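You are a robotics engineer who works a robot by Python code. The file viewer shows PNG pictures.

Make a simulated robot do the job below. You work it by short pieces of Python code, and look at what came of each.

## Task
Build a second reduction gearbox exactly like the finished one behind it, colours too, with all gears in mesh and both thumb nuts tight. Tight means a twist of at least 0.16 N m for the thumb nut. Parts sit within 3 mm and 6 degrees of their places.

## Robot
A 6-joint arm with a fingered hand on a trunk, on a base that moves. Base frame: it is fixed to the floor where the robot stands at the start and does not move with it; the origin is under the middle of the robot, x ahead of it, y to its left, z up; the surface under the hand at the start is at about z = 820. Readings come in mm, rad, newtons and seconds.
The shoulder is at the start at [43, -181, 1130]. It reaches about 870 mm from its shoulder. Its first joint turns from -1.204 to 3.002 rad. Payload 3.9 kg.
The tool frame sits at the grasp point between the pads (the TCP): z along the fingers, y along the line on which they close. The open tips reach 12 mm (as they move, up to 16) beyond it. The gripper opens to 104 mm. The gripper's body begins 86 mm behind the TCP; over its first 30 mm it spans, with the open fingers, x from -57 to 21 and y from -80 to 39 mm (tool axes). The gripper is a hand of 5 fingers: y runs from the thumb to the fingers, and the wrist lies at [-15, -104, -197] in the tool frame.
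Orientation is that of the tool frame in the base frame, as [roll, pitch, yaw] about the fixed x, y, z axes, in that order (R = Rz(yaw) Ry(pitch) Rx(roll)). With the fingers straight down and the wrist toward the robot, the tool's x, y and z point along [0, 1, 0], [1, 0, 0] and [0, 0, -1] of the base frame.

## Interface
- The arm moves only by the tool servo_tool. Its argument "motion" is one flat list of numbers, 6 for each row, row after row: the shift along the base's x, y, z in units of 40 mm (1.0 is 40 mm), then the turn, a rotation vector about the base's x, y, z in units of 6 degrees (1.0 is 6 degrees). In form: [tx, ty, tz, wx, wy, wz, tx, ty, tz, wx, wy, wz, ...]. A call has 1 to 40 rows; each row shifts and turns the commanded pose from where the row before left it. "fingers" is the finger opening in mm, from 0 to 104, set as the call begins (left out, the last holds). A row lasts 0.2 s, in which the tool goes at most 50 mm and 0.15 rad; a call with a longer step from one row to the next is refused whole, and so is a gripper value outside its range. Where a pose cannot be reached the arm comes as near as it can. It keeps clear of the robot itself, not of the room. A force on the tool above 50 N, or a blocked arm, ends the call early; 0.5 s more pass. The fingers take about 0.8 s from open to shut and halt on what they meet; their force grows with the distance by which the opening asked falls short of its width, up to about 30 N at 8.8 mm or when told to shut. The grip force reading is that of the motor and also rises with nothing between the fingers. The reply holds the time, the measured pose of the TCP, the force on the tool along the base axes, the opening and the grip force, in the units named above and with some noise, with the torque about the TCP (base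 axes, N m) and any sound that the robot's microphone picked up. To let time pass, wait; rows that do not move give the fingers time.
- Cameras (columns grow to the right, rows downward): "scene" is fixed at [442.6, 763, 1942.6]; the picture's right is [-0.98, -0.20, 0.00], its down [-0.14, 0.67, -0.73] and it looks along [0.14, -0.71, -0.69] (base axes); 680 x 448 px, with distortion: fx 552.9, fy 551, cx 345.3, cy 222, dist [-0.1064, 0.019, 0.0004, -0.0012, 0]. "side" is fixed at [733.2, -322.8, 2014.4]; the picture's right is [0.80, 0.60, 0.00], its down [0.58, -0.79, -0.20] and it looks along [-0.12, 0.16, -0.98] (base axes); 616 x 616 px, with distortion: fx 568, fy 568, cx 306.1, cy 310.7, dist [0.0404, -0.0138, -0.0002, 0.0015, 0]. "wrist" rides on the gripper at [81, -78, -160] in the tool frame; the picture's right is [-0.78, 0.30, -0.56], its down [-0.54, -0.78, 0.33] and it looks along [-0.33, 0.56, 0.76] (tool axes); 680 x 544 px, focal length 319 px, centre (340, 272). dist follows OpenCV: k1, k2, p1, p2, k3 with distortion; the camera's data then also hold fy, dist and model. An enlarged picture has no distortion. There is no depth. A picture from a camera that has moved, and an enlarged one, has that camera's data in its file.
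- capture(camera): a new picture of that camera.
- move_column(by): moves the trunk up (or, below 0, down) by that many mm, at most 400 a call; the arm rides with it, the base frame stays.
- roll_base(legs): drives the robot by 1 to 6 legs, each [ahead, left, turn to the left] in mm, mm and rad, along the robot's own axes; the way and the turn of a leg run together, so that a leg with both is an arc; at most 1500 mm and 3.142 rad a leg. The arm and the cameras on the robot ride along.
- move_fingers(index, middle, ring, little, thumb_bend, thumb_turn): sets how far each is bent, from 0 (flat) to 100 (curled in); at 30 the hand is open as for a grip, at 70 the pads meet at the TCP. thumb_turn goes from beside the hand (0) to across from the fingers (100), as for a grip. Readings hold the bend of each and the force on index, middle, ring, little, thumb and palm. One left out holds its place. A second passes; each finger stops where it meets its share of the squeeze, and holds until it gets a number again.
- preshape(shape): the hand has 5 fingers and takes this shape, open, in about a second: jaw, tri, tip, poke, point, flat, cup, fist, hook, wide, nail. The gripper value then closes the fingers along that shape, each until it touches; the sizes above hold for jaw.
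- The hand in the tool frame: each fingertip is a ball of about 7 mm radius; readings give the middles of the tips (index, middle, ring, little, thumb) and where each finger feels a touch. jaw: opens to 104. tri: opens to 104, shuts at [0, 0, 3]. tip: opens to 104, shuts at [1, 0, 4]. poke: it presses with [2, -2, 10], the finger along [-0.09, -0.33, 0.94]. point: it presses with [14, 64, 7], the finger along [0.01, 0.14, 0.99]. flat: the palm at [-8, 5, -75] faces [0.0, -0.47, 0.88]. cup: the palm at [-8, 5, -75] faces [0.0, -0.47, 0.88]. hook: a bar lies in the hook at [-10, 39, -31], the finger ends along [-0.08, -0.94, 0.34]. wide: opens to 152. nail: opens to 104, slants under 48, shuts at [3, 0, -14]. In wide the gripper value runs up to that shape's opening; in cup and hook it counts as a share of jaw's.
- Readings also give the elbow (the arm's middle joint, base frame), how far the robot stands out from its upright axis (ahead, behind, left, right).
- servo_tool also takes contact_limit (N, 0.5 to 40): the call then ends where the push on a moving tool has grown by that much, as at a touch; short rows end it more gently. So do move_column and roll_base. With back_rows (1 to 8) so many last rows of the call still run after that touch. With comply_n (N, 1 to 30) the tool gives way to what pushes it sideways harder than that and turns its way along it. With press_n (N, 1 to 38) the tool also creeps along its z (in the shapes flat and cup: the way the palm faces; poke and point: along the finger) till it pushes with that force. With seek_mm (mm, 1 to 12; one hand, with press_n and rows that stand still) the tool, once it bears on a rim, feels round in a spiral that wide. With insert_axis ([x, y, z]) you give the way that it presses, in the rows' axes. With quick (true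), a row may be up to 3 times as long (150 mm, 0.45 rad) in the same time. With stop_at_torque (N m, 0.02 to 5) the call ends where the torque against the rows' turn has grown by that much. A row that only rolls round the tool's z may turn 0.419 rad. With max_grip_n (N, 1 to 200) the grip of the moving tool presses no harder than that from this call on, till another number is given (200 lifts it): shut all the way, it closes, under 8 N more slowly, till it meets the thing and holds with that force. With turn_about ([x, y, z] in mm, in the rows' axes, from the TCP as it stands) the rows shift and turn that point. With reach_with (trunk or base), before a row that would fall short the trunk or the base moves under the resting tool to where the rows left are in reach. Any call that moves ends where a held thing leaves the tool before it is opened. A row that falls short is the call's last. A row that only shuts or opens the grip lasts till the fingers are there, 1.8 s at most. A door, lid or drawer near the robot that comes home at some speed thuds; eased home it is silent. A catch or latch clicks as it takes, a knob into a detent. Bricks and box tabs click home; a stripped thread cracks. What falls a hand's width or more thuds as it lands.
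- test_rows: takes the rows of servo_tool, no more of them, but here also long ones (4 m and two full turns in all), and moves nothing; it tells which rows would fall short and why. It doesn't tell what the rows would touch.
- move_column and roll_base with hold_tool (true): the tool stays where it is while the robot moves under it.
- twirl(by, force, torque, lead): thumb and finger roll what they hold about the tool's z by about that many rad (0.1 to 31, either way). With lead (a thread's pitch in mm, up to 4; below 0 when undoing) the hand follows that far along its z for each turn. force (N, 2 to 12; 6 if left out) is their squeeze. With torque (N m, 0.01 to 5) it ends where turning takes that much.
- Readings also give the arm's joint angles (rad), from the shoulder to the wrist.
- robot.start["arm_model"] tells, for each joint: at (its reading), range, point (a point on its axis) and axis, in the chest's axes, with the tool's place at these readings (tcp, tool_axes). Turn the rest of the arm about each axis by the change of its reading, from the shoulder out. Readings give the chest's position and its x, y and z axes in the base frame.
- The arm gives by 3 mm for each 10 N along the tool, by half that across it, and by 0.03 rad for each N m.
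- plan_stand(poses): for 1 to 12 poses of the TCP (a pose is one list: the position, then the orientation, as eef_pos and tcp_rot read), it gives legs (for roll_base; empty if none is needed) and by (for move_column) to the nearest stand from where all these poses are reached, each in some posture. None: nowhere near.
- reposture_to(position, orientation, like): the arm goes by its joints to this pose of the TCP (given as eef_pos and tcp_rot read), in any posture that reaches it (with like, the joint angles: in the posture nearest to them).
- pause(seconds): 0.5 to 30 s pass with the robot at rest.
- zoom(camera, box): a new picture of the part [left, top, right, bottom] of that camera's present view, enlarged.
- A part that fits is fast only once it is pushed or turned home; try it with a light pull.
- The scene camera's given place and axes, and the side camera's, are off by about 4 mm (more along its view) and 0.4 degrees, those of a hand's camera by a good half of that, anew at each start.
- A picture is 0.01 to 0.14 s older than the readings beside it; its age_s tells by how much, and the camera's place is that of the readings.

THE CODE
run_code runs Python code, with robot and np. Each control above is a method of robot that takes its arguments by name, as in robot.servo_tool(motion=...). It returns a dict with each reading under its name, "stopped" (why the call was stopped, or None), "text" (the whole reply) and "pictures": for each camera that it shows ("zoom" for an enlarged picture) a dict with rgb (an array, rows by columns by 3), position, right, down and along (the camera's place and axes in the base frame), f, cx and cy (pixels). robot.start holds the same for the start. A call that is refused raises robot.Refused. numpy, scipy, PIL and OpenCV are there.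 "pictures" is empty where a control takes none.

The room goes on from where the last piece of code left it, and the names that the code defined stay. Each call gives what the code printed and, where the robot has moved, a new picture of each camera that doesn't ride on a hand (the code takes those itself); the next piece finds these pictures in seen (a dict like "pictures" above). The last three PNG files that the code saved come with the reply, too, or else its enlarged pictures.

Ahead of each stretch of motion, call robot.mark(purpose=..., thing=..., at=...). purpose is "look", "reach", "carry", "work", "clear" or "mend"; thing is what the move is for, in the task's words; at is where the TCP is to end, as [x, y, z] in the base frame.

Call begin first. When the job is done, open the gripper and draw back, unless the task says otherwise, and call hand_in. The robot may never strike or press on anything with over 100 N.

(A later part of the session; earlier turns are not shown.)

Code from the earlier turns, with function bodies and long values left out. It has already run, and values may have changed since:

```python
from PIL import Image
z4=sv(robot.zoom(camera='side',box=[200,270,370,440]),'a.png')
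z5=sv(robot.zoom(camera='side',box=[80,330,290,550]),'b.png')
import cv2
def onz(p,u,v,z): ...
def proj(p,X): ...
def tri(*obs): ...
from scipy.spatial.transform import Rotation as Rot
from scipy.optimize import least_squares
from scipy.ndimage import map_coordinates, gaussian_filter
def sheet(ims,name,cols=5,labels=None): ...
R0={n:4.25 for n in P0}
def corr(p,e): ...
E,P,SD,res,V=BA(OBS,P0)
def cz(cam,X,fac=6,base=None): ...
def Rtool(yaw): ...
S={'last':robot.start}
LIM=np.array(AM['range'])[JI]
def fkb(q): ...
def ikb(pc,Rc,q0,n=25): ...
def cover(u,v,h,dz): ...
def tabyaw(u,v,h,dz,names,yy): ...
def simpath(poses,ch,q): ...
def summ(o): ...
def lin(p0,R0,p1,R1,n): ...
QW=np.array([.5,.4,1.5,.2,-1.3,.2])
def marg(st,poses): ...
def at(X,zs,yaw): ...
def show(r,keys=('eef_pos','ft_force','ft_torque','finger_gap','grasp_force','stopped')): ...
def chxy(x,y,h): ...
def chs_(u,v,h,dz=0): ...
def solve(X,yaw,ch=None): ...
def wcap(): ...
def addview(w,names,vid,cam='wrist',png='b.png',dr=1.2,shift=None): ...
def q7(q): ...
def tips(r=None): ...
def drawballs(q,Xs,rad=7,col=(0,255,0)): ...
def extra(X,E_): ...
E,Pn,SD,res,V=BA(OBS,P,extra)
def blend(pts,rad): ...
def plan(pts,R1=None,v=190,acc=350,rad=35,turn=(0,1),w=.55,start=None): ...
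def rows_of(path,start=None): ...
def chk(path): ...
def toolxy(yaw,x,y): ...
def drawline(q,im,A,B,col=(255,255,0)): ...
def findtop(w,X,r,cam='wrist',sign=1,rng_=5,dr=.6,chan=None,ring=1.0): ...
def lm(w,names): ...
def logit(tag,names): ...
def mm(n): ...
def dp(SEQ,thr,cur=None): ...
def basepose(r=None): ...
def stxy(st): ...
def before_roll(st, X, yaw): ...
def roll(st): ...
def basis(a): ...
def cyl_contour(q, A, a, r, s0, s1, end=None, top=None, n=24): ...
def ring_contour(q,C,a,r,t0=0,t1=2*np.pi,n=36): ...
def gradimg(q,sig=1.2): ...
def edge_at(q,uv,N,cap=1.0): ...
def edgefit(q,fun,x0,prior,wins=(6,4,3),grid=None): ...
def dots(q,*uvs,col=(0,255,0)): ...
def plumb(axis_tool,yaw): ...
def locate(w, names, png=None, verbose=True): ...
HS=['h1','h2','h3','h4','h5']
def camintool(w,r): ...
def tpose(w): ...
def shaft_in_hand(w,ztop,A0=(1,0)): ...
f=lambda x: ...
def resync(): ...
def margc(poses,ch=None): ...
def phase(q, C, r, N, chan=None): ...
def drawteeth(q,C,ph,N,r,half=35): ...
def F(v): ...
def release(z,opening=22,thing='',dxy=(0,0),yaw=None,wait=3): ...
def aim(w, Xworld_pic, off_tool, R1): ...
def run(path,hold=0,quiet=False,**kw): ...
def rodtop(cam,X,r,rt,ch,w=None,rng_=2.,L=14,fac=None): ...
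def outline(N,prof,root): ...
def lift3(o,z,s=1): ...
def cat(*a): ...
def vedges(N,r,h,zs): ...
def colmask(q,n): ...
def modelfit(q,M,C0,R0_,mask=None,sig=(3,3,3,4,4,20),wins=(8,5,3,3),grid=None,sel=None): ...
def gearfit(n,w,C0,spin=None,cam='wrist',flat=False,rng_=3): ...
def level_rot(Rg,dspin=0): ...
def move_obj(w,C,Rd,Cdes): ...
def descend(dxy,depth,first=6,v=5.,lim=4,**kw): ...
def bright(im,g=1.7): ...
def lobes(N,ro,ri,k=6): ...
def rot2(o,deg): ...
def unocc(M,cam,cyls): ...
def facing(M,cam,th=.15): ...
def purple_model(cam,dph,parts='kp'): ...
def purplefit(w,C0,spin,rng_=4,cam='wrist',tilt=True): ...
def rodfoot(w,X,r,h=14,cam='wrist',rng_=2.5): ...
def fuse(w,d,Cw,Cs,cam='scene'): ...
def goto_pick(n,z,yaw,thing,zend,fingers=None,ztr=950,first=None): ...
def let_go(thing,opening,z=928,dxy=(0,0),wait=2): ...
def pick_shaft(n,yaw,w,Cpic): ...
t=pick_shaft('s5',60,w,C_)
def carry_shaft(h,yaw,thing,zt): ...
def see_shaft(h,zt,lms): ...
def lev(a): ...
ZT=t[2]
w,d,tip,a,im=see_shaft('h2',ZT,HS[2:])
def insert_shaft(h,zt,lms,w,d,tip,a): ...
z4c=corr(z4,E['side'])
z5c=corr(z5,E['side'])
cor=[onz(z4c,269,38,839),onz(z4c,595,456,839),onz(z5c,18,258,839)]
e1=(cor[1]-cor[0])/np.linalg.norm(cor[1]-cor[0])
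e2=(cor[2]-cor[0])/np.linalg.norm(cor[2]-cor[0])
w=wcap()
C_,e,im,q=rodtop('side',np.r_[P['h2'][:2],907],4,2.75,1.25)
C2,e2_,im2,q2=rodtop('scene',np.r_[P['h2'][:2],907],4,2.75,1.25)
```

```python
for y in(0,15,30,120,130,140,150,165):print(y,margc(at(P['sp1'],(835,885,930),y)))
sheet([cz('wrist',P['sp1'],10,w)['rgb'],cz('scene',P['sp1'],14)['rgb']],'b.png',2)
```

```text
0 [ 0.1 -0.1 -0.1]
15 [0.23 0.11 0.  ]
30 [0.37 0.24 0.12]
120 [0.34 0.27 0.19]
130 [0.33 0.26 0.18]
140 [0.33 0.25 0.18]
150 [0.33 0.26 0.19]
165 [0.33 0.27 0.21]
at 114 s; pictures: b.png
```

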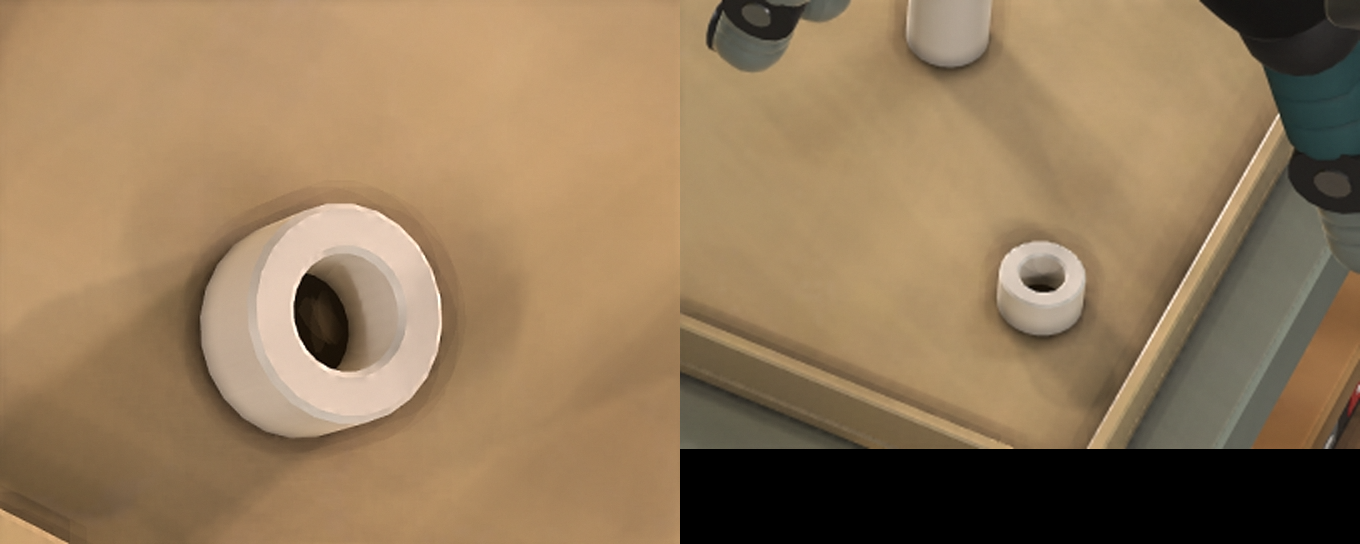

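```python
def tubefit(w,C0,H,ro=8.,ri=4.8,ch=.5,cam='wrist',flat=True,rng_=3,a0=(0,0),sigz=1.,s0=1.5):
    q=cz(cam,C0-[0,0,H/2],6 if cam=='wrist' else 14,w)
    def f(x):
        a=np.r_[np.radians(x[3:5]),1.];a/=np.linalg.norm(a);C=C0+x[:3]
        L=[ring_contour(q,C,a,ri,n=24),ring_contour(q,C,a,ro-ch,n=30),cyl_contour(q,C,-a,ro,s0,H-1,H-ch,n=14)]
        return np.vstack([l[0] for l in L]),np.vstack([l[1] for l in L])
    def ftop(x):
        u,N=f(x);return u[:54],N[:54]
    g_=np.arange(-rng_,rng_+.01,.25);x0=np.r_[0,0,0,a0]
    sc=[(np.sqrt(np.minimum(edge_at(q,*ftop(x0+[i,j,0,0,0])),4)).mean(),i,j) for i in g_ for j in g_];_,i,j=max(sc);x0=x0+[i,j,0,0,0]
    sg=np.array([5,5,sigz,.02,.02]) if flat else np.array([5,5,sigz,3,3])
    grid=None if flat else [x0+[0,0,0,i,j] for i in np.arange(-8,8.1,.8) for j in np.arange(-8,8.1,.8)]
    x,e,uv=edgefit(q,f,x0,lambda y:(y-np.r_[0,0,0,a0])/sg*np.array([1,1,3,1,1]),grid=grid,wins=(4,3,2))
    a=np.r_[np.radians(x[3:5]),1.];a/=np.linalg.norm(a);return C0+x[:3],a,e,dots(q,uv)
d=locate(w,['h4','h5','green','br6','h3']);C_,a,e,im=tubefit(w,np.r_[P['sp1'][:2],834.1]+d,9,sigz=.2);print(C_-d-P['sp1'],e);P['sp1']=C_-d
SPT=np.array([1.5,0.5,1.8])
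R1=Rtool(135);g=aim(w,C_,SPT,R1)
path=plan([g+[0,0,24],g+[0,0,5]],R1,v=50,turn=(0,.6))
if chk(path):r=run(path,fingers=24,hold=1)
w=wcap();Image.fromarray(w['rgb']).save('a.png');d=locate(w,['h4','h5','green','br6','h3']);pt,Rt=tpose(w)
C_,a,e,im=tubefit(w,P['sp1']+d,9,sigz=.2);print('top in tool',Rt.inv().apply(C_-pt),e,r['fingertips']);sheet([im,cz('scene',P['sp1'],12)['rgb']],'b.png',2)
```

```text
skip h4 3.92 0.11
  skip h3 4.0 0.28
locate [-1.92  0.45  0.32] n 3 res [ 0.28 -0.04 -0.08 -0.2  -0.21  0.25]
[0.1  0.01 0.28] 0.5222553437890052
err 0.000 sm 0.29 mg 0.45 dq 0.08 elz 972 q [-0.16  0.64  1.94  0.75 -1.06 -0.19]
pos [ 508.4 -155.3  839.4] err [ 0.3   0.26 -2.53] [0.27 0.14 0.05] F [0.0, -0.2, 0.2] T [0.03, -0.02, 0.0] gap 25.0 grip 0.0 stop None
  skip h4 3.55 0.11
  skip h5 3.38 0.12
  skip green 4.21 0.16
  skip h3 3.82 0.13
locate [0. 0. 0.] n 0 res []
top in tool [ 1.09 -1.84  6.33] 0.500028018477719 [[8.3, 18.5, 4.0], [-9.0, 19.0, 4.3], [-24.8, -7.1, -55.4], [-35.5, -7.7, -61.6], [0.0, -20.1, 2.8]]
at 121 s; pictures: scene, side, a.png, b.png
```

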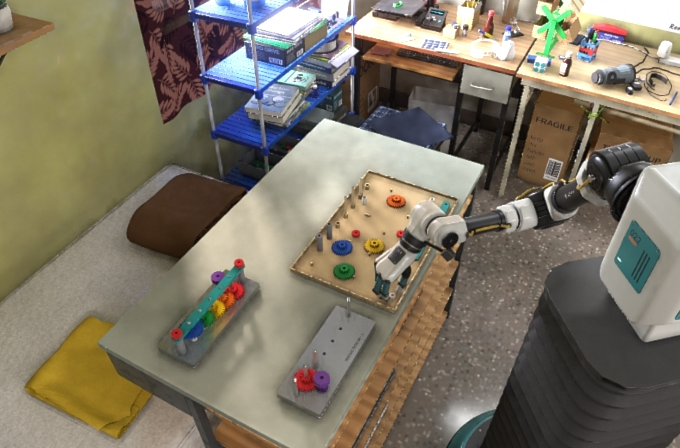

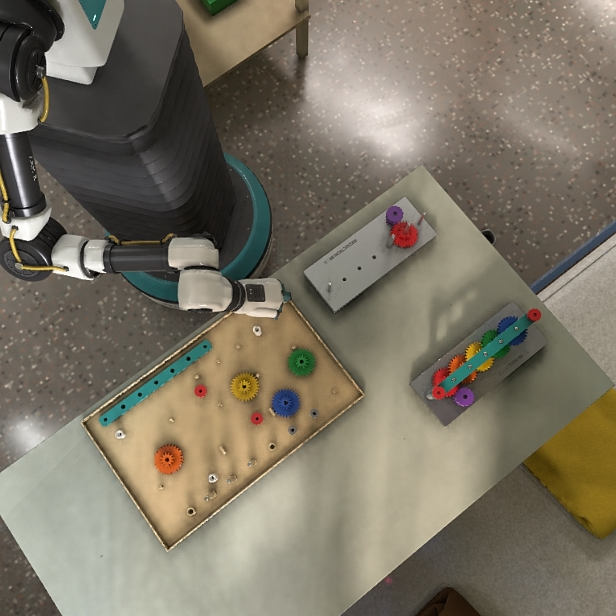

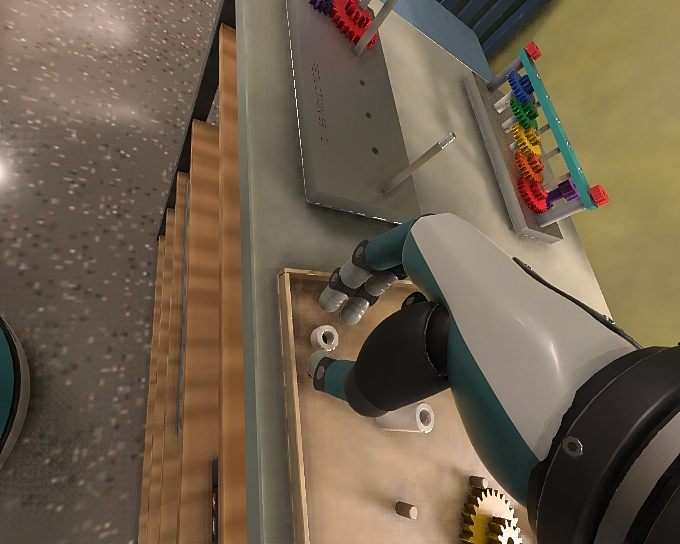

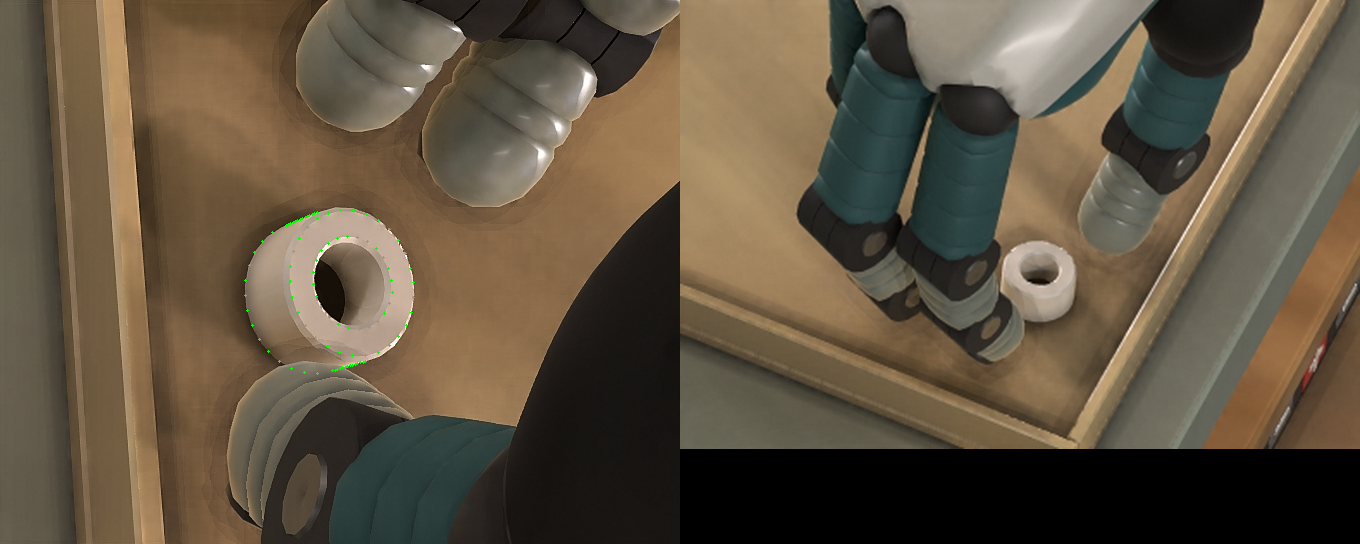

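```python
def touchdown(w,Cpic,tgt,R1,gain=.7,over=2.5,**kw):
    g=aim(w,Cpic,tgt,R1);c=S['cmd'][0];n=4
    path=[(np.r_[c[:2]+gain*(g-c)[:2]*min(1,(k+1)/2),c[2]+(g[2]-over-c[2])*(k+1)/n],R1) for k in range(n)]
    return run(path,contact_limit=1.5,**kw)
touchdown(w,C_,SPT,R1)
r=run([],hold=3,fingers=0,max_grip_n=10);print(r['finger forces'],r['fingertips'],r.get('touch'))
w=wcap();pt,Rt=tpose(w);C_,a,e,im=tubefit(w,P['sp1'],9,sigz=.5,flat=False,rng_=4);SP=Rt.inv().apply(C_-pt);print('top in tool',SP,np.degrees(a[:2]),e);sheet([im,cz('scene',P['sp1'],12)['rgb']],'b.png',2)
```

```text
pos [ 506.6 -155.5  835.2] err [-0.52  1.41  0.29] [0.31 0.1  0.05] F [0.4, -0.1, 1.4] T [-0.01, -0.01, 0.02] gap 25.1 grip 0.0 stop stopped in row 4: the force on the tool changed by as much as was asked; the commanded pose now lies on the row's line, as far along as the tool got
pos [ 506.3 -157.4  835.8] err [-0.3 -1.9  0.6] [0.27 0.14 0.05] F [0.1, 0.04, 0.98] T [0.02, 0.01, 0.03] gap 7.6 grip 10.0 stop None
[2.2, 6.3, 0.1, 0.1, 7.5, 0.0] [[8.1, 6.7, 3.5], [-8.8, 9.8, 3.6], [-24.9, -6.8, -62.9], [-35.5, -7.9, -68.2], [0.9, -11.9, 2.3]] [[7.3, 4.1, 2.9], [-5.6, 6.8, 3.5], None, None, [0.9, -7.2, 2.7]]
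top in tool [1.8  0.44 1.75] [2.17 3.11] 1.4410259911654437
at 124 s; pictures: scene, side, b.png
```

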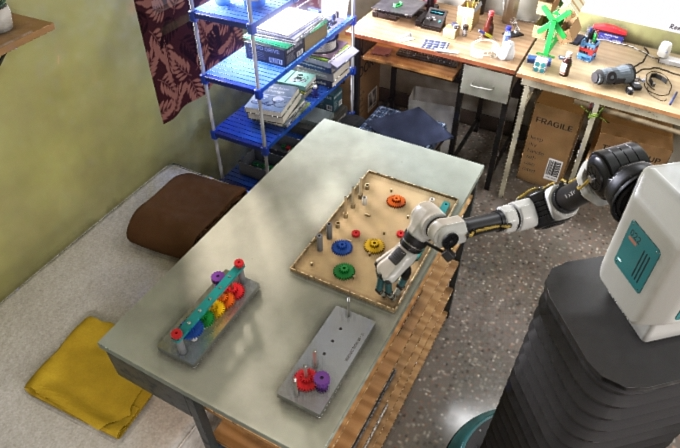

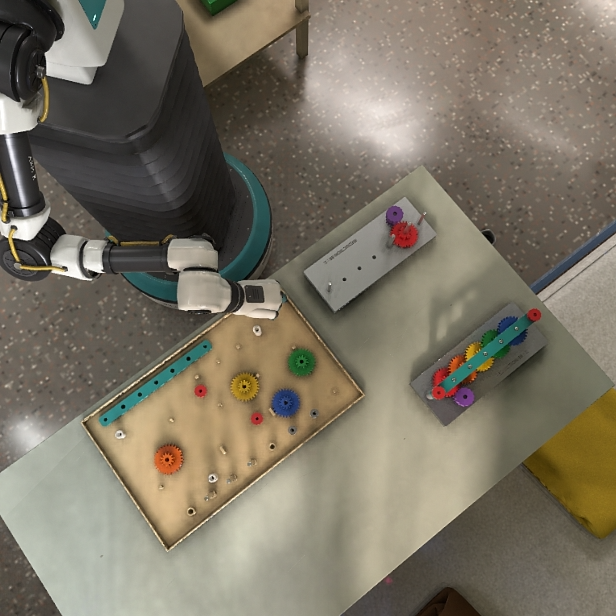

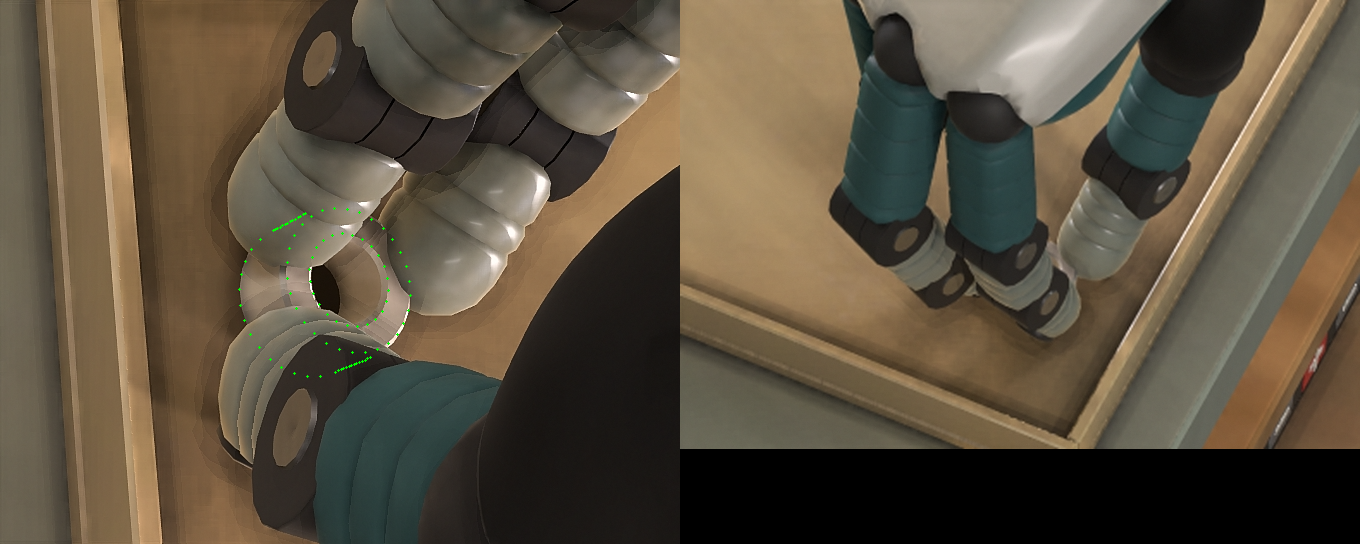

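```python
CO=np.array([1.4,-.6,0])
def fingermask(q,w):
    pt,Rt=tpose(w);ft=np.array(S['last']['fingertips']);mk=np.zeros(q['rgb'].shape[:2],np.uint8)
    for i,sg,rad in((0,1,7.2),(4,-1,8.2)):
        for s in np.linspace(0,1.6,9):
            X=pt+Rt.apply(ft[i]+CO+s*np.array([0,sg*8,-13]));uv=proj(q,X);rp=(rad+s*.8)*q['f']/np.linalg.norm(X-q['position'])*1.03
            cv2.circle(mk,(int(uv[0]),int(uv[1])),int(rp),1,-1)
    return mk>0
def tubefit(w,C0,H,ro=8.,ri=4.8,ch=.5,cam='wrist',flat=True,rng_=3,a0=(0,0),sigz=1.,s0=1.5,held=False,sigt=3):
    q=cz(cam,C0-[0,0,H/2],6 if cam=='wrist' else 14,w);mk=fingermask(q,w) if held else None
    def fa(x):
        a=np.r_[np.radians(x[3:5]),1.];a/=np.linalg.norm(a);C=C0+x[:3]
        L=[ring_contour(q,C,a,ri,n=30),ring_contour(q,C,a,ro-ch,n=44),cyl_contour(q,C,-a,ro,s0,H-1,H-ch,n=20)]
        return np.vstack([l[0] for l in L]),np.vstack([l[1] for l in L])
    g_=np.arange(-rng_,rng_+.01,.25);x0=np.r_[0,0,0,a0]
    def vis(uv):
        if mk is None:return np.ones(len(uv),bool)
        u=np.clip(uv.round().astype(int),0,[mk.shape[1]-1,mk.shape[0]-1]);return ~mk[u[:,1],u[:,0]]
    def score(x,n=None):
        uv,N=fa(x);uv,N=uv[:n],N[:n];return (np.sqrt(np.minimum(edge_at(q,uv,N),4))*vis(uv)).sum()
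    _,i,j=max((score(x0+[i,j,0,0,0],74 if H>12 and not flat else None),i,j) for i in g_ for j in g_);x0=x0+[i,j,0,0,0]
    if not flat and H>12:
        t_=np.arange(-8,8.1,.5);_,i,j=max((score(x0+[0,0,0,i,j]),i,j) for i in t_ for j in t_);x0=x0+[0,0,0,i,j]
    sg=np.array([5,5,sigz,.02,.02]) if flat else np.array([5,5,sigz,sigt,sigt]);idx=vis(fa(x0)[0]);f=lambda x:tuple(k[idx] for k in fa(x))
    x,e,uv=edgefit(q,f,x0,lambda y:(y-np.r_[0,0,0,a0])/sg*np.array([1,1,3,1,1]),wins=(4,3,2))
    a=np.r_[np.radians(x[3:5]),1.];a/=np.linalg.norm(a);return C0+x[:3],a,e,dots(q,uv)
def carry(target_top,H,Tt,yaw,thing,gap=5,lift=25,ztr=None,drop=0,R=None,via=None):
    c,Rc=S['cmd'];Rp=R or Rtool(yaw);g=target_top+[0,0,gap+H]-Rp.apply(Tt)+S['off'];ztr=ztr or max(g[2]+22,945)
    pts=[np.r_[c[:2],ztr]] if via is None else via
    path=plan(pts+[np.r_[g[:2],ztr],g],Rp,rad=[ztr-c[2]-lift]*len(pts)+[ztr-g[2]],turn=(.12,.88))
    robot.mark(purpose='carry',thing=thing,at=F(g-[0,0,drop]));assert chk(path)
    r=run(path,hold=1);print(r['finger forces'],r['touch']);return r
def see_tube(T0,H,tgt,lms,**kw):
    w=wcap();d=locate(w,lms);pt,Rt=tpose(w);C_,a,e,im=tubefit(w,pt+Rt.apply(T0),H,flat=False,held=True,**kw);b=C_-a*H
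    print('top in tool',Rt.inv().apply(C_-pt),'lean',np.degrees(a[:2]),'fit',round(e,2),'bottom - target',b-tgt-d,'cmd-true',S['cmd'][0]-pt+d);return w,d,b,a,im
S['off']=np.array([-2.5,1.5,0])
carry(P['t2'],9,SP,90,'9 mm spacer',gap=4,lift=45,drop=60)
w,d,b,a,im=see_tube(SP,9,P['t2'],HS[2:]+['pk'],sigz=.3,rng_=2);sheet([im,cz('scene',b-d,14)['rgb']],'a.png',2)
```

```text
err 0.000 sm 0.22 mg 0.17 dq 0.19 elz 988 q [ 0.65 -0.23  1.17 -0.49 -1.24  0.51]
pos [646.4  93.4 925.4] err [-0.65 -3.43  3.65] [0.11 0.15 0.24] F [0.0, 1.0, -1.6] T [-0.01, 0.01, 0.02] gap 8.9 grip 6.9 stop None
[0.7, 5.4, 0.0, 0.0, 5.4, 0.0] [[5.9, 4.5, 4.1], [-7.1, 5.3, 3.6], None, None, [-0.1, -7.4, 4.1]]
locate [-2.14  1.37  0.79] n 4 res [ 0.02  0.1   0.04 -0.01  0.11 -0.05 -0.17 -0.05]
top in tool [ 1.6  -0.13  1.76] lean [2.76 2.99] fit 0.88 bottom - target [-1.23 -4.56  5.48] cmd-true [-2.28  5.39 -1.46]
at 128 s; pictures: scene, side, a.png
```

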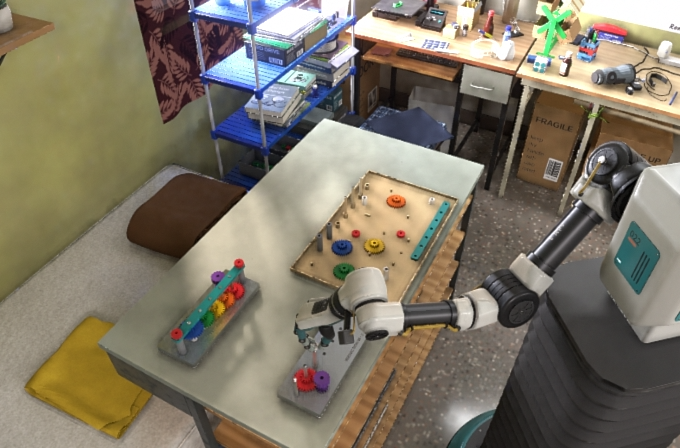

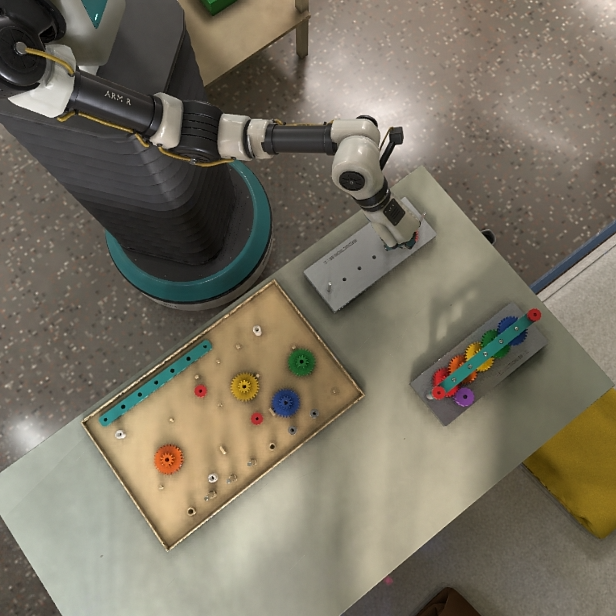

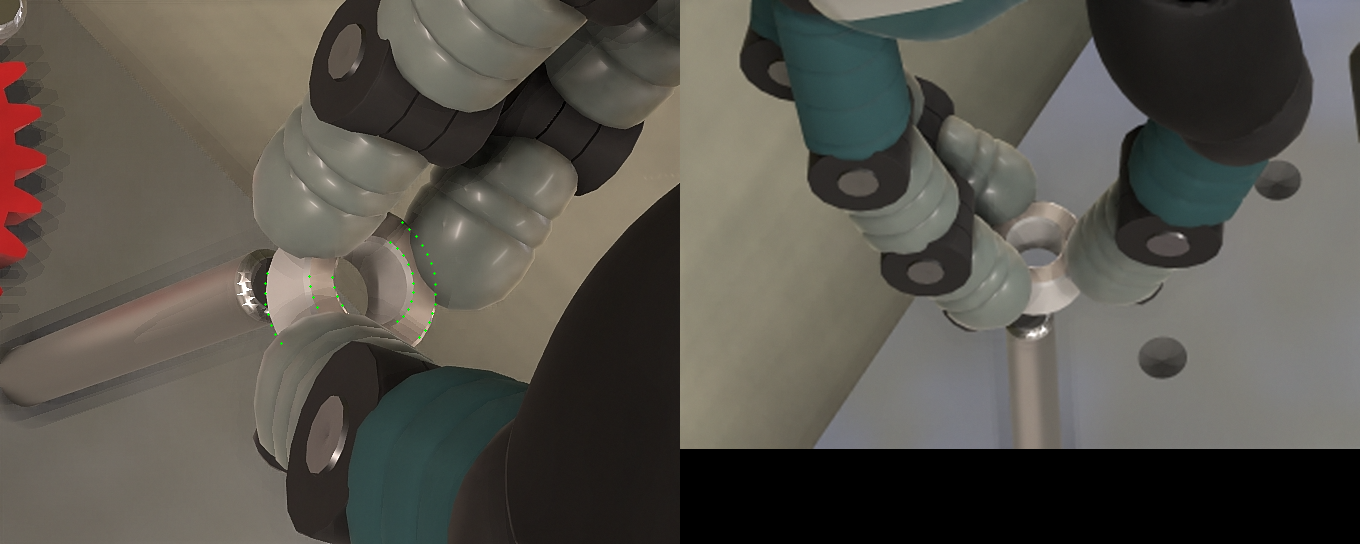

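```python
def fingermask(q,w,d=0,tri_=True):
    pt,Rt=tpose(w);pt=pt-d;ft=np.array(S['last']['fingertips']);mk=np.zeros(q['rgb'].shape[:2],np.uint8)
    for i,sg,rad in((0,1,7.0),(4,-1,7.8))+(((1,1,6.),) if S['last']['shape']=='tri' else ()):
        for s in np.linspace(0,1.6,9):
            X=pt+Rt.apply(ft[i]+CO+s*np.array([0,sg*8,-13]));uv=proj(q,X);rp=(rad+s*.8)*q['f']/np.linalg.norm(X-q['position'])*1.03
            cv2.circle(mk,(int(uv[0]),int(uv[1])),int(rp),1,-1)
    return mk>0
def tubefit2(w,d,C0,H,a0=(0,0),ro=8.,ri=4.8,ch=.5,rb=4.3,s0=1.5,sigt=3,sigz=1.):
    # C0 in the map frame
    qw=cz('wrist',C0+d-[0,0,H/2],6,w);qw['position']=qw['position']-d;qs=cz('scene',C0-[0,0,H/2],14);Q=[qw,qs];MK=[fingermask(q,w,d) for q in Q]
    def fa(q,x):
        a=np.r_[np.radians(x[3:5]),1.];a/=np.linalg.norm(a);C=C0+x[:3]
        L=[ring_contour(q,C,a,ri,n=30),ring_contour(q,C,a,ro-ch,n=44),cyl_contour(q,C,-a,ro,s0,H-1,H-ch,n=20)]
        return np.vstack([l[0] for l in L]),np.vstack([l[1] for l in L])
    x=np.r_[0,0,0,a0].astype(float);sg=np.array([3,3,sigz,sigt,sigt])
    for wn in(7,5,4,3,2):
        T_=[]
        for q,mk in zip(Q,MK):
            uv,N=fa(q,x);u=np.clip(uv.round().astype(int),0,[mk.shape[1]-1,mk.shape[0]-1]);idx=~mk[u[:,1],u[:,0]];uv,N=uv[idx],N[idx]
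            sc=1 if q is qw else .7;s=np.arange(-wn*sc,wn*sc+.1,.5);g=gaussian_filter(edge_at(q,uv[:,None]+s[None,:,None]*N[:,None],N[:,None]),(0,1.5));j=g.argmax(1);T_.append((q,idx,uv+s[j][:,None]*N,N,np.minimum(g.max(1)/.5,1)))
        sol=least_squares(lambda y:np.concatenate([((fa(q,y)[0][idx]-tg)*N).sum(1)*wt for q,idx,tg,N,wt in T_]+[(y-np.r_[0,0,0,a0])/sg*2]),x,loss='cauchy',f_scale=1.);x=sol.x
    a=np.r_[np.radians(x[3:5]),1.];a/=np.linalg.norm(a)
    return C0+x[:3],a,float(np.median(abs(sol.fun))),[dots(q,fa(q,x)[0][t[1]]) for q,t in zip(Q,T_)]
C2,a2,e,ims=tubefit2(w,d,b+a*9-d,9,np.degrees(a[:2]));print(C2-a2*9-P['t2'],np.degrees(a2[:2]),e)
print('shaft seen by wrist',rodtop('wrist',P['t2']+d,4,2.75,1.25,w,L=30)[0]-d-P['t2'])
sheet([cv2.resize(i[130:420,200:480],None,fx=2,fy=2) if k==0 else cv2.resize(i[110:400,200:480],None,fx=2,fy=2) for k,i in enumerate(ims)],'a.png',2)
```

```text
[-0.65 -4.85  4.74] [0.68 2.11] 0.6643015632714289
shaft seen by wrist [-0.22 -0.17  0.  ]
at 128 s; pictures: a.png
```

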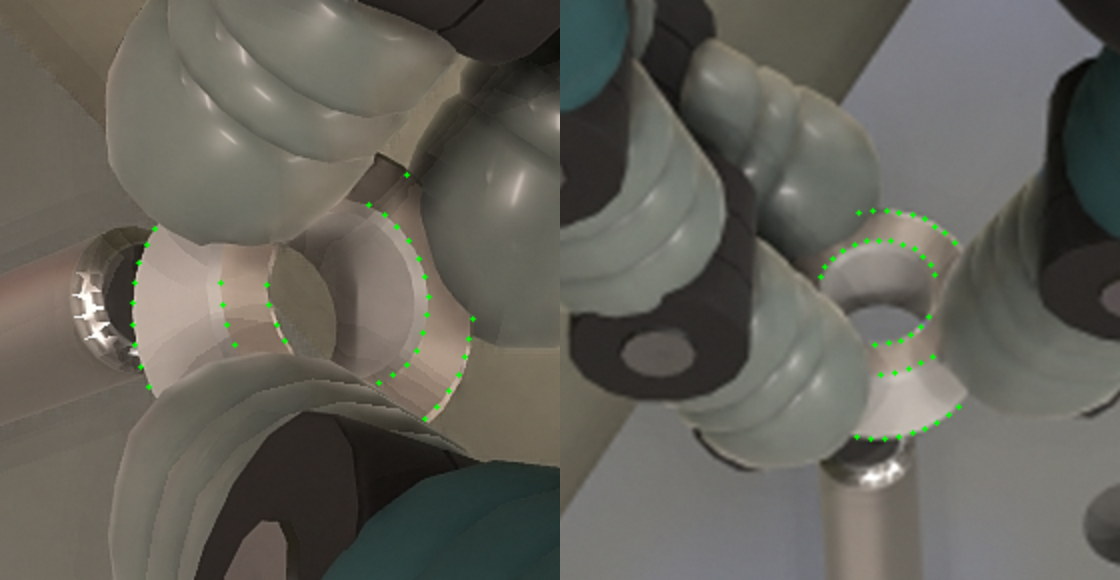

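```python
def see2(Tt,At,H,tgt,lms,**kw):
    w=wcap();d=locate(w,lms);pt,Rt=tpose(w);a0=Rt.apply(At)
    C2,a2,e,ims=tubefit2(w,d,pt+Rt.apply(Tt)-d,H,np.degrees(a0[:2]),**kw);b=C2-a2*H
    Tt=Rt.inv().apply(C2+d-pt);print('top in tool',Tt,'bottom - target',b-tgt,'lean',np.degrees(a2[:2]),'fit',round(e,2),'cmd-true',S['cmd'][0]-pt+d)
    return w,d,b,a2,Tt,Rt.inv().apply(a2),ims
pt,Rt=tpose(w);Tt=Rt.inv().apply(C2+d-pt);At=Rt.inv().apply(a2)
g,Rn=move_obj(w,C2-a2*9+d,lev(a2),P['t2']+d+[0,0,2.5]);run(plan([g],Rn,v=35,acc=120),hold=1)
w,d,b,a2,Tt,At,ims=see2(Tt,At,9,P['t2'],HS[2:]+['pk']);e=b-P['t2']
if np.hypot(*e[:2])<2.2:
    r=descend(-e[:2]*.65,e[2]+65.8-10.5,lim=3);print(r['finger forces'],r['touch'])
    w=wcap();d=locate(w,HS[2:]+['pk']);pt,Rt=tpose(w);print('true tcp',pt-d)
    ims+=[cz('wrist',pt,4,w)['rgb'],cz('scene',pt-d+[0,0,15],9)['rgb']]
sheet(ims,'a.png',2)
```

```text
pos [647.4  98.6 921.9] err [-0.17 -2.66  2.43] [-0.04  0.18  0.06] F [0.7, -0.6, -0.1] T [0.0, 0.01, -0.02] gap 8.9 grip 6.8 stop None
locate [-2.93  1.64  1.15] n 4 res [ 0.02  0.11  0.02  0.    0.09 -0.06 -0.13 -0.06]
top in tool [ 1.51 -0.62  1.21] bottom - target [0.11 0.9  3.22] lean [-2.69 -2.09] fit 0.94 cmd-true [-2.73  5.11 -0.9 ]
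pos [647.5  99.3 862.7] err [ 0.   -1.37  1.75] [-0.16  0.18  0.18] F [1.3, -0.3, 0.1] T [0.0, 0.04, -0.03] gap 8.5 grip 6.4 stop None
[0.4, 5.6, 0.0, 0.0, 4.9, 0.0] [[5.3, 5.0, 3.7], [-6.3, 6.3, 5.4], None, None, [-0.7, -7.9, 3.5]]
  skip h3 4.27 0.17
locate [-2.46  1.72  0.68] n 3 res [ 0.01  0.04  0.09 -0.04 -0.1  -0.01]
true tcp [649.41  96.58 862.13]
at 133 s; pictures: scene, side, a.png
```

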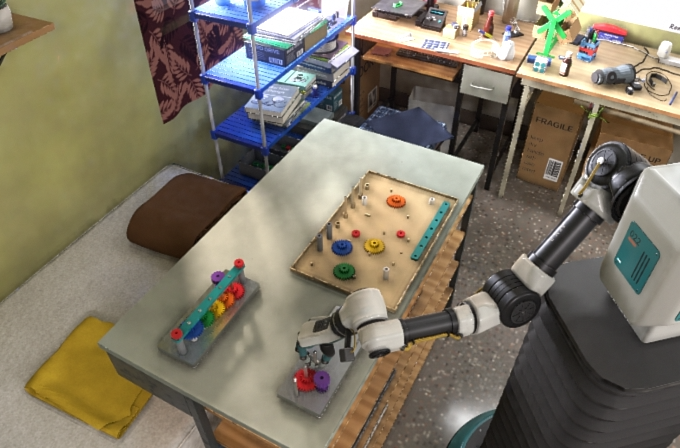

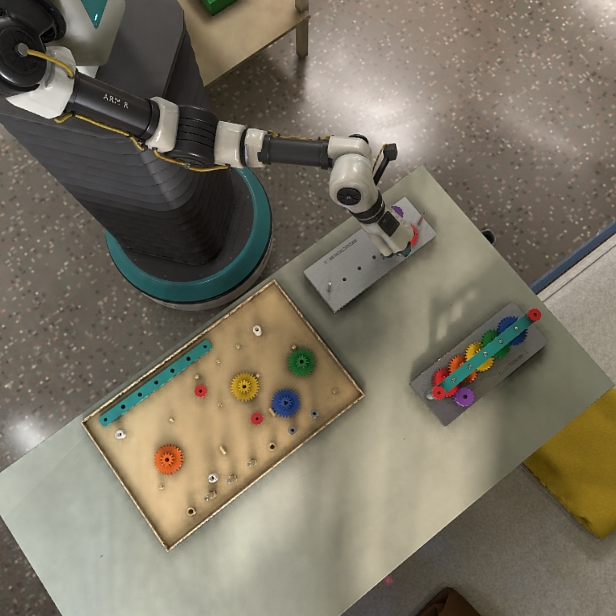

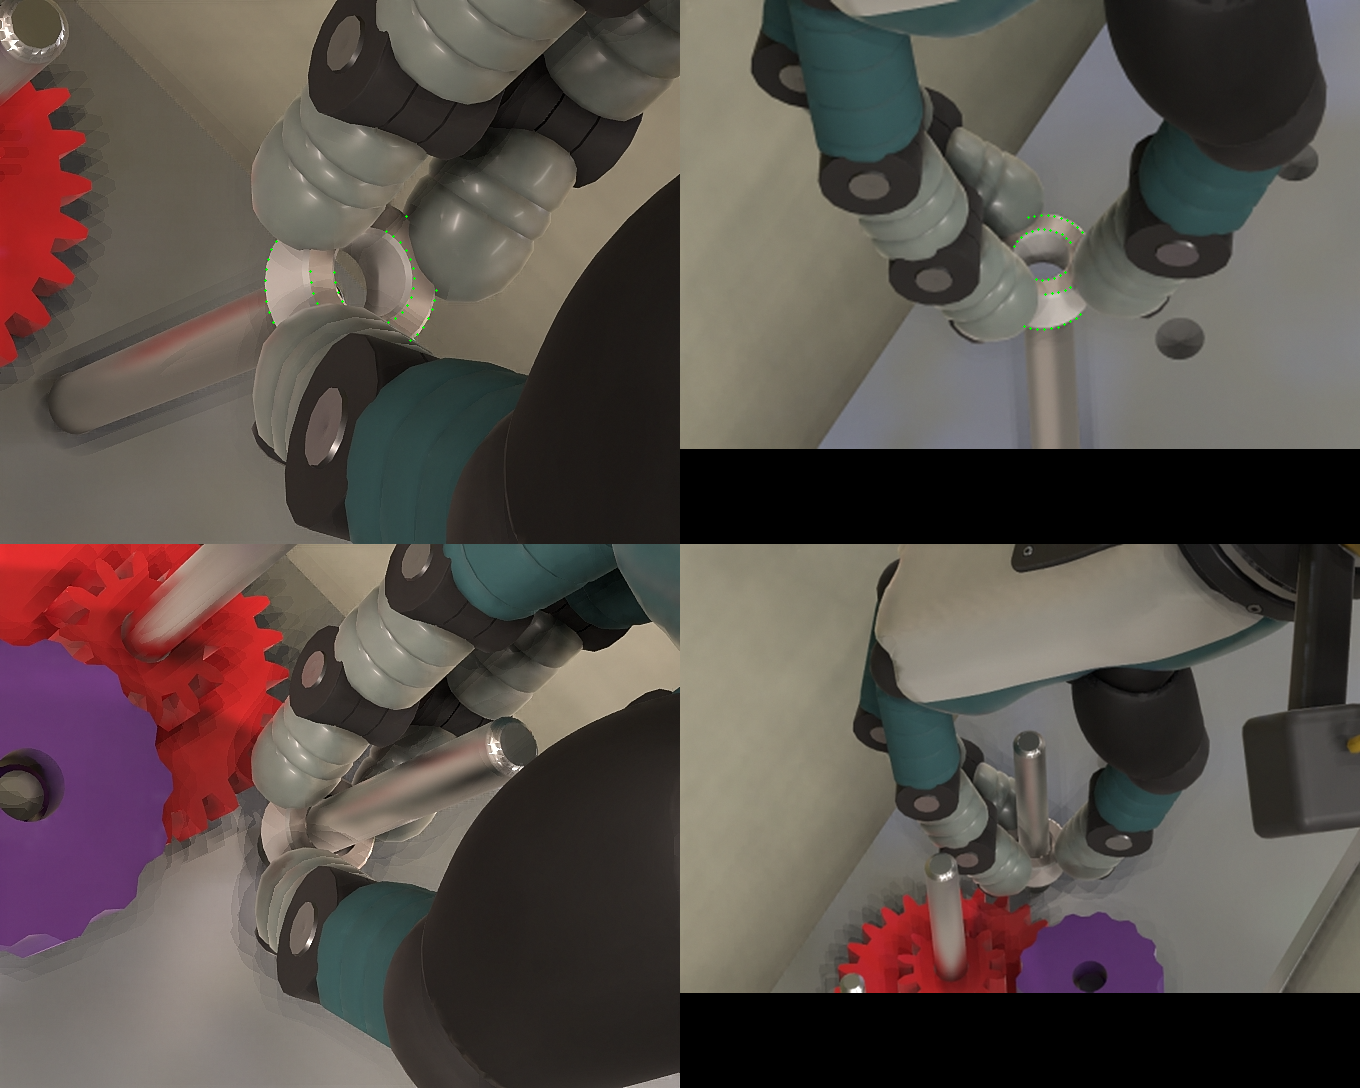

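```python
def best_stand(groups,us=(-80,-40,0,40),vs=(-120,-60,0,60,120),hs=(5,10,15,20,25,30),top=8):
    # groups: list of (point, zs, yaws); the best yaw of each counts
    X=[];R=[];ix=[]
    for gi,(Pp,zs,ys) in enumerate(groups):
        for yi,y in enumerate(ys):
            for z in zs:X.append(np.r_[Pp[:2],z]);R.append(Rtool(y).as_matrix())
        ix.append((len(ys),len(zs)))
    X=np.array(X);R=np.array(R);sts=[(u,v,h) for u in us for v in vs for h in hs];ch=[chs_(*s) for s in sts]
    q,e,pts,sm=ikb(np.concatenate([(X-c[0])@c[1] for c in ch]),np.concatenate([c[1].T@R for c in ch]),QW,20)
    m=np.where((e<3e-3)&(np.linalg.det(fkb(q)[2])<0)&(q[:,4]<0),np.minimum(np.minimum(q-LIM[:,0],LIM[:,1]-q).min(1),sm),-.1).reshape(len(sts),-1);out=[]
    for s,mi in zip(sts,m):
        k=0;v=[]
        for (ny,nz),gp in zip(ix,groups):a=mi[k:k+ny*nz].reshape(ny,nz).min(1);k+=ny*nz;v.append((round(float(a.max()),2),gp[2][a.argmax()]))
        out.append((min(x[0] for x in v),s,v))
    for o in sorted(out,key=lambda o:-o[0])[:top]:print(o)
best_stand([(P['orange'],(842,900,930),(30,45,60,75)),(P['h2'],(865,950),(90,105)),(P['s2'],(895,1000),(30,45,60)),(P['h3'],(860,1000),(90,105))])
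print();best_stand([(P['sp2'],(835,920),(30,45,60,75,90)),(P['h3'],(860,950),(90,105))],hs=(0,5,10,15,20))
```

```text
(0.11, (0, -60, 20), [(0.18, 30), (0.11, 105), (0.21, 60), (0.14, 105)])
(0.1, (-40, -60, 25), [(0.14, 30), (0.16, 105), (0.1, 60), (0.27, 105)])
(0.08, (0, 0, 15), [(0.22, 30), (0.08, 105), (0.14, 60), (0.12, 105)])
(0.06, (40, 120, 10), [(0.14, 30), (0.08, 105), (0.06, 45), (0.15, 105)])
(0.05, (0, 0, 20), [(0.05, 30), (0.17, 105), (0.17, 45), (0.21, 105)])
(0.03, (0, -60, 15), [(0.28, 30), (0.03, 105), (0.2, 60), (0.05, 105)])
(0.0, (0, -120, 25), [(0.15, 30), (0.0, 105), (0.23, 45), (0.17, 105)])
(0.0, (0, 0, 10), [(0.29, 30), (0.0, 105), (0.07, 60), (0.03, 105)])

(0.2, (-80, 60, 10), [(0.2, 30), (0.22, 105)])
(0.2, (-40, 120, 5), [(0.2, 30), (0.2, 105)])
(0.14, (-80, 0, 15), [(0.14, 30), (0.15, 105)])
(0.14, (-80, 60, 5), [(0.22, 45), (0.14, 105)])
(0.14, (-80, 120, 10), [(0.14, 30), (0.31, 105)])
(0.11, (-40, 0, 10), [(0.17, 30), (0.11, 105)])
(0.11, (-40, 60, 5), [(0.23, 30), (0.11, 105)])
(0.11, (-40, 120, 0), [(0.21, 30), (0.11, 105)])
at 133 s; pictures: none, as the robot has not moved
```

```python
best_stand([(P['orange'],(842,900,930),(15,30,45,60)),(P['h2'],(865,950),(90,105,120)),(P['s4'],(895,1000),(30,45,60)),(P['sp2'],(835,920),(30,45,60)),(P['h3'],(860,1000),(90,105))],us=(-80,-40,0),vs=(30,60,90,120,150),hs=(5,8,11,14,17),top=5)
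print();best_stand([(P['orange'],(842,900,930),(15,30,45,60)),(P['h2'],(865,950),(90,105,120))],us=(-80,-40,0),vs=(-30,0,30,60,90,120,150),hs=(5,8,11,14,17,20),top=8)
```

```text
(0.0, (0, 60, 5), [(0.25, 45), (0.04, 120), (0.0, 60), (0.13, 30), (0.02, 105)])
(-0.1, (-80, 30, 5), [(-0.1, 15), (-0.1, 90), (-0.1, 30), (0.26, 45), (-0.1, 90)])
(-0.1, (-80, 30, 8), [(-0.1, 15), (-0.1, 90), (-0.1, 30), (0.25, 30), (0.1, 105)])
(-0.1, (-80, 30, 11), [(-0.1, 15), (-0.1, 90), (-0.1, 30), (0.21, 30), (0.17, 105)])
(-0.1, (-80, 30, 14), [(0.0, 45), (0.09, 105), (-0.1, 30), (0.15, 30), (0.21, 105)])

(0.22, (-40, 0, 17), [(0.23, 30), (0.22, 120)])
(0.21, (-40, 30, 14), [(0.21, 45), (0.22, 120)])
(0.21, (-40, 30, 17), [(0.21, 30), (0.28, 120)])
(0.2, (-40, 0, 20), [(0.2, 15), (0.26, 120)])
(0.2, (0, 60, 14), [(0.21, 15), (0.2, 120)])
(0.19, (0, -30, 20), [(0.19, 15), (0.19, 120)])
(0.19, (0, 30, 17), [(0.19, 15), (0.21, 120)])
(0.19, (0, 90, 11), [(0.21, 30), (0.19, 120)])
at 133 s; pictures: none, as the robot has not moved
```

```python
let_go('9 mm spacer',24,z=925)
c=S['cmd'][0]
robot.mark(purpose='reach',thing='orange gear',at=F(np.r_[P['orange'][:2],844]))
path=plan([np.r_[c[:2],950],np.r_[c[:2]+[20,-120],950]],75,rad=20,turn=(.15,1))
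if chk(path):run(path)
roll((-40,15,16));S['off']=np.zeros(3)
print(margc(at(P['orange'],(842,890,930),37)),[margc(at(P['h2'],(868,950),y)) for y in(101,114)])
c=S['cmd'][0];g=np.r_[P['orange'][:2],885]
path=plan([np.r_[g[:2]+[10,70],925],g],37.1,rad=40,turn=(0,.8))
if chk(path):run(path,fingers=38)
w=wcap();Image.fromarray(w['rgb']).save('a.png')
C2,Rg,im2=gearfit('red',None,P['h1']+[0,0,18],cam='side',flat=True,spin=0)
C_,e,im,q=rodtop('side',np.r_[P['h2'][:2],907],4,2.75,1.25);print(C_-P['h2']);P['t2']=C_
sheet([im2,cz('scene',P['h2'],12)['rgb']],'b.png',2)
```

```text
pos [648.4  97.8 927. ] err [ 0.9  -2.87  2.  ] [0.01 0.01 0.11] F [0.1, -0.5, 0.1] T [0.04, 0.0, 0.0] gap 23.6 grip 0.1 stop None
err 0.000 sm 0.41 mg 0.17 dq 0.06 elz 1042 q [ 0.61 -0.03  1.34 -0.42 -1.43  0.63]
pos [668.3 -21.5 951.5] err [ 0.8  -2.17  1.5 ] [ 0.21 -0.33  0.11] F [0.9, -0.7, 0.9] T [0.03, -0.02, 0.01] gap 23.6 grip 0.0 stop None
rolled (array([-35.52,  27.05]), np.float64(0.2821392158346529)) [-31.3, 27.5, 0.284] want [-34.32  25.44] 0.279 tcp [626.2, -70.4, 953.3] [179.97  -0.11  68.01] None 23.6 0.1
[0.22 0.23 0.22] [array([0.2 , 0.18]), array([0.24, 0.22])]
err 0.000 sm 0.23 mg 0.38 dq 0.10 elz 1026 q [ 0.24  0.86  1.11  0.3  -1.1   1.01]
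pos [ 551.4 -529.7  884.8] err [ 1.95 -0.13 -0.2 ] [0.05 0.18 0.31] F [-0.2, -0.2, -0.1] T [0.03, 0.01, 0.0] gap 36.7 grip 0.0 stop None
red centre [661.49 136.33 859.19] tilt [-0.   -0.35] spin 0.22 fit 0.5
[ 0.14  0.   65.82]
at 143 s; pictures: scene, side, a.png, b.png
```

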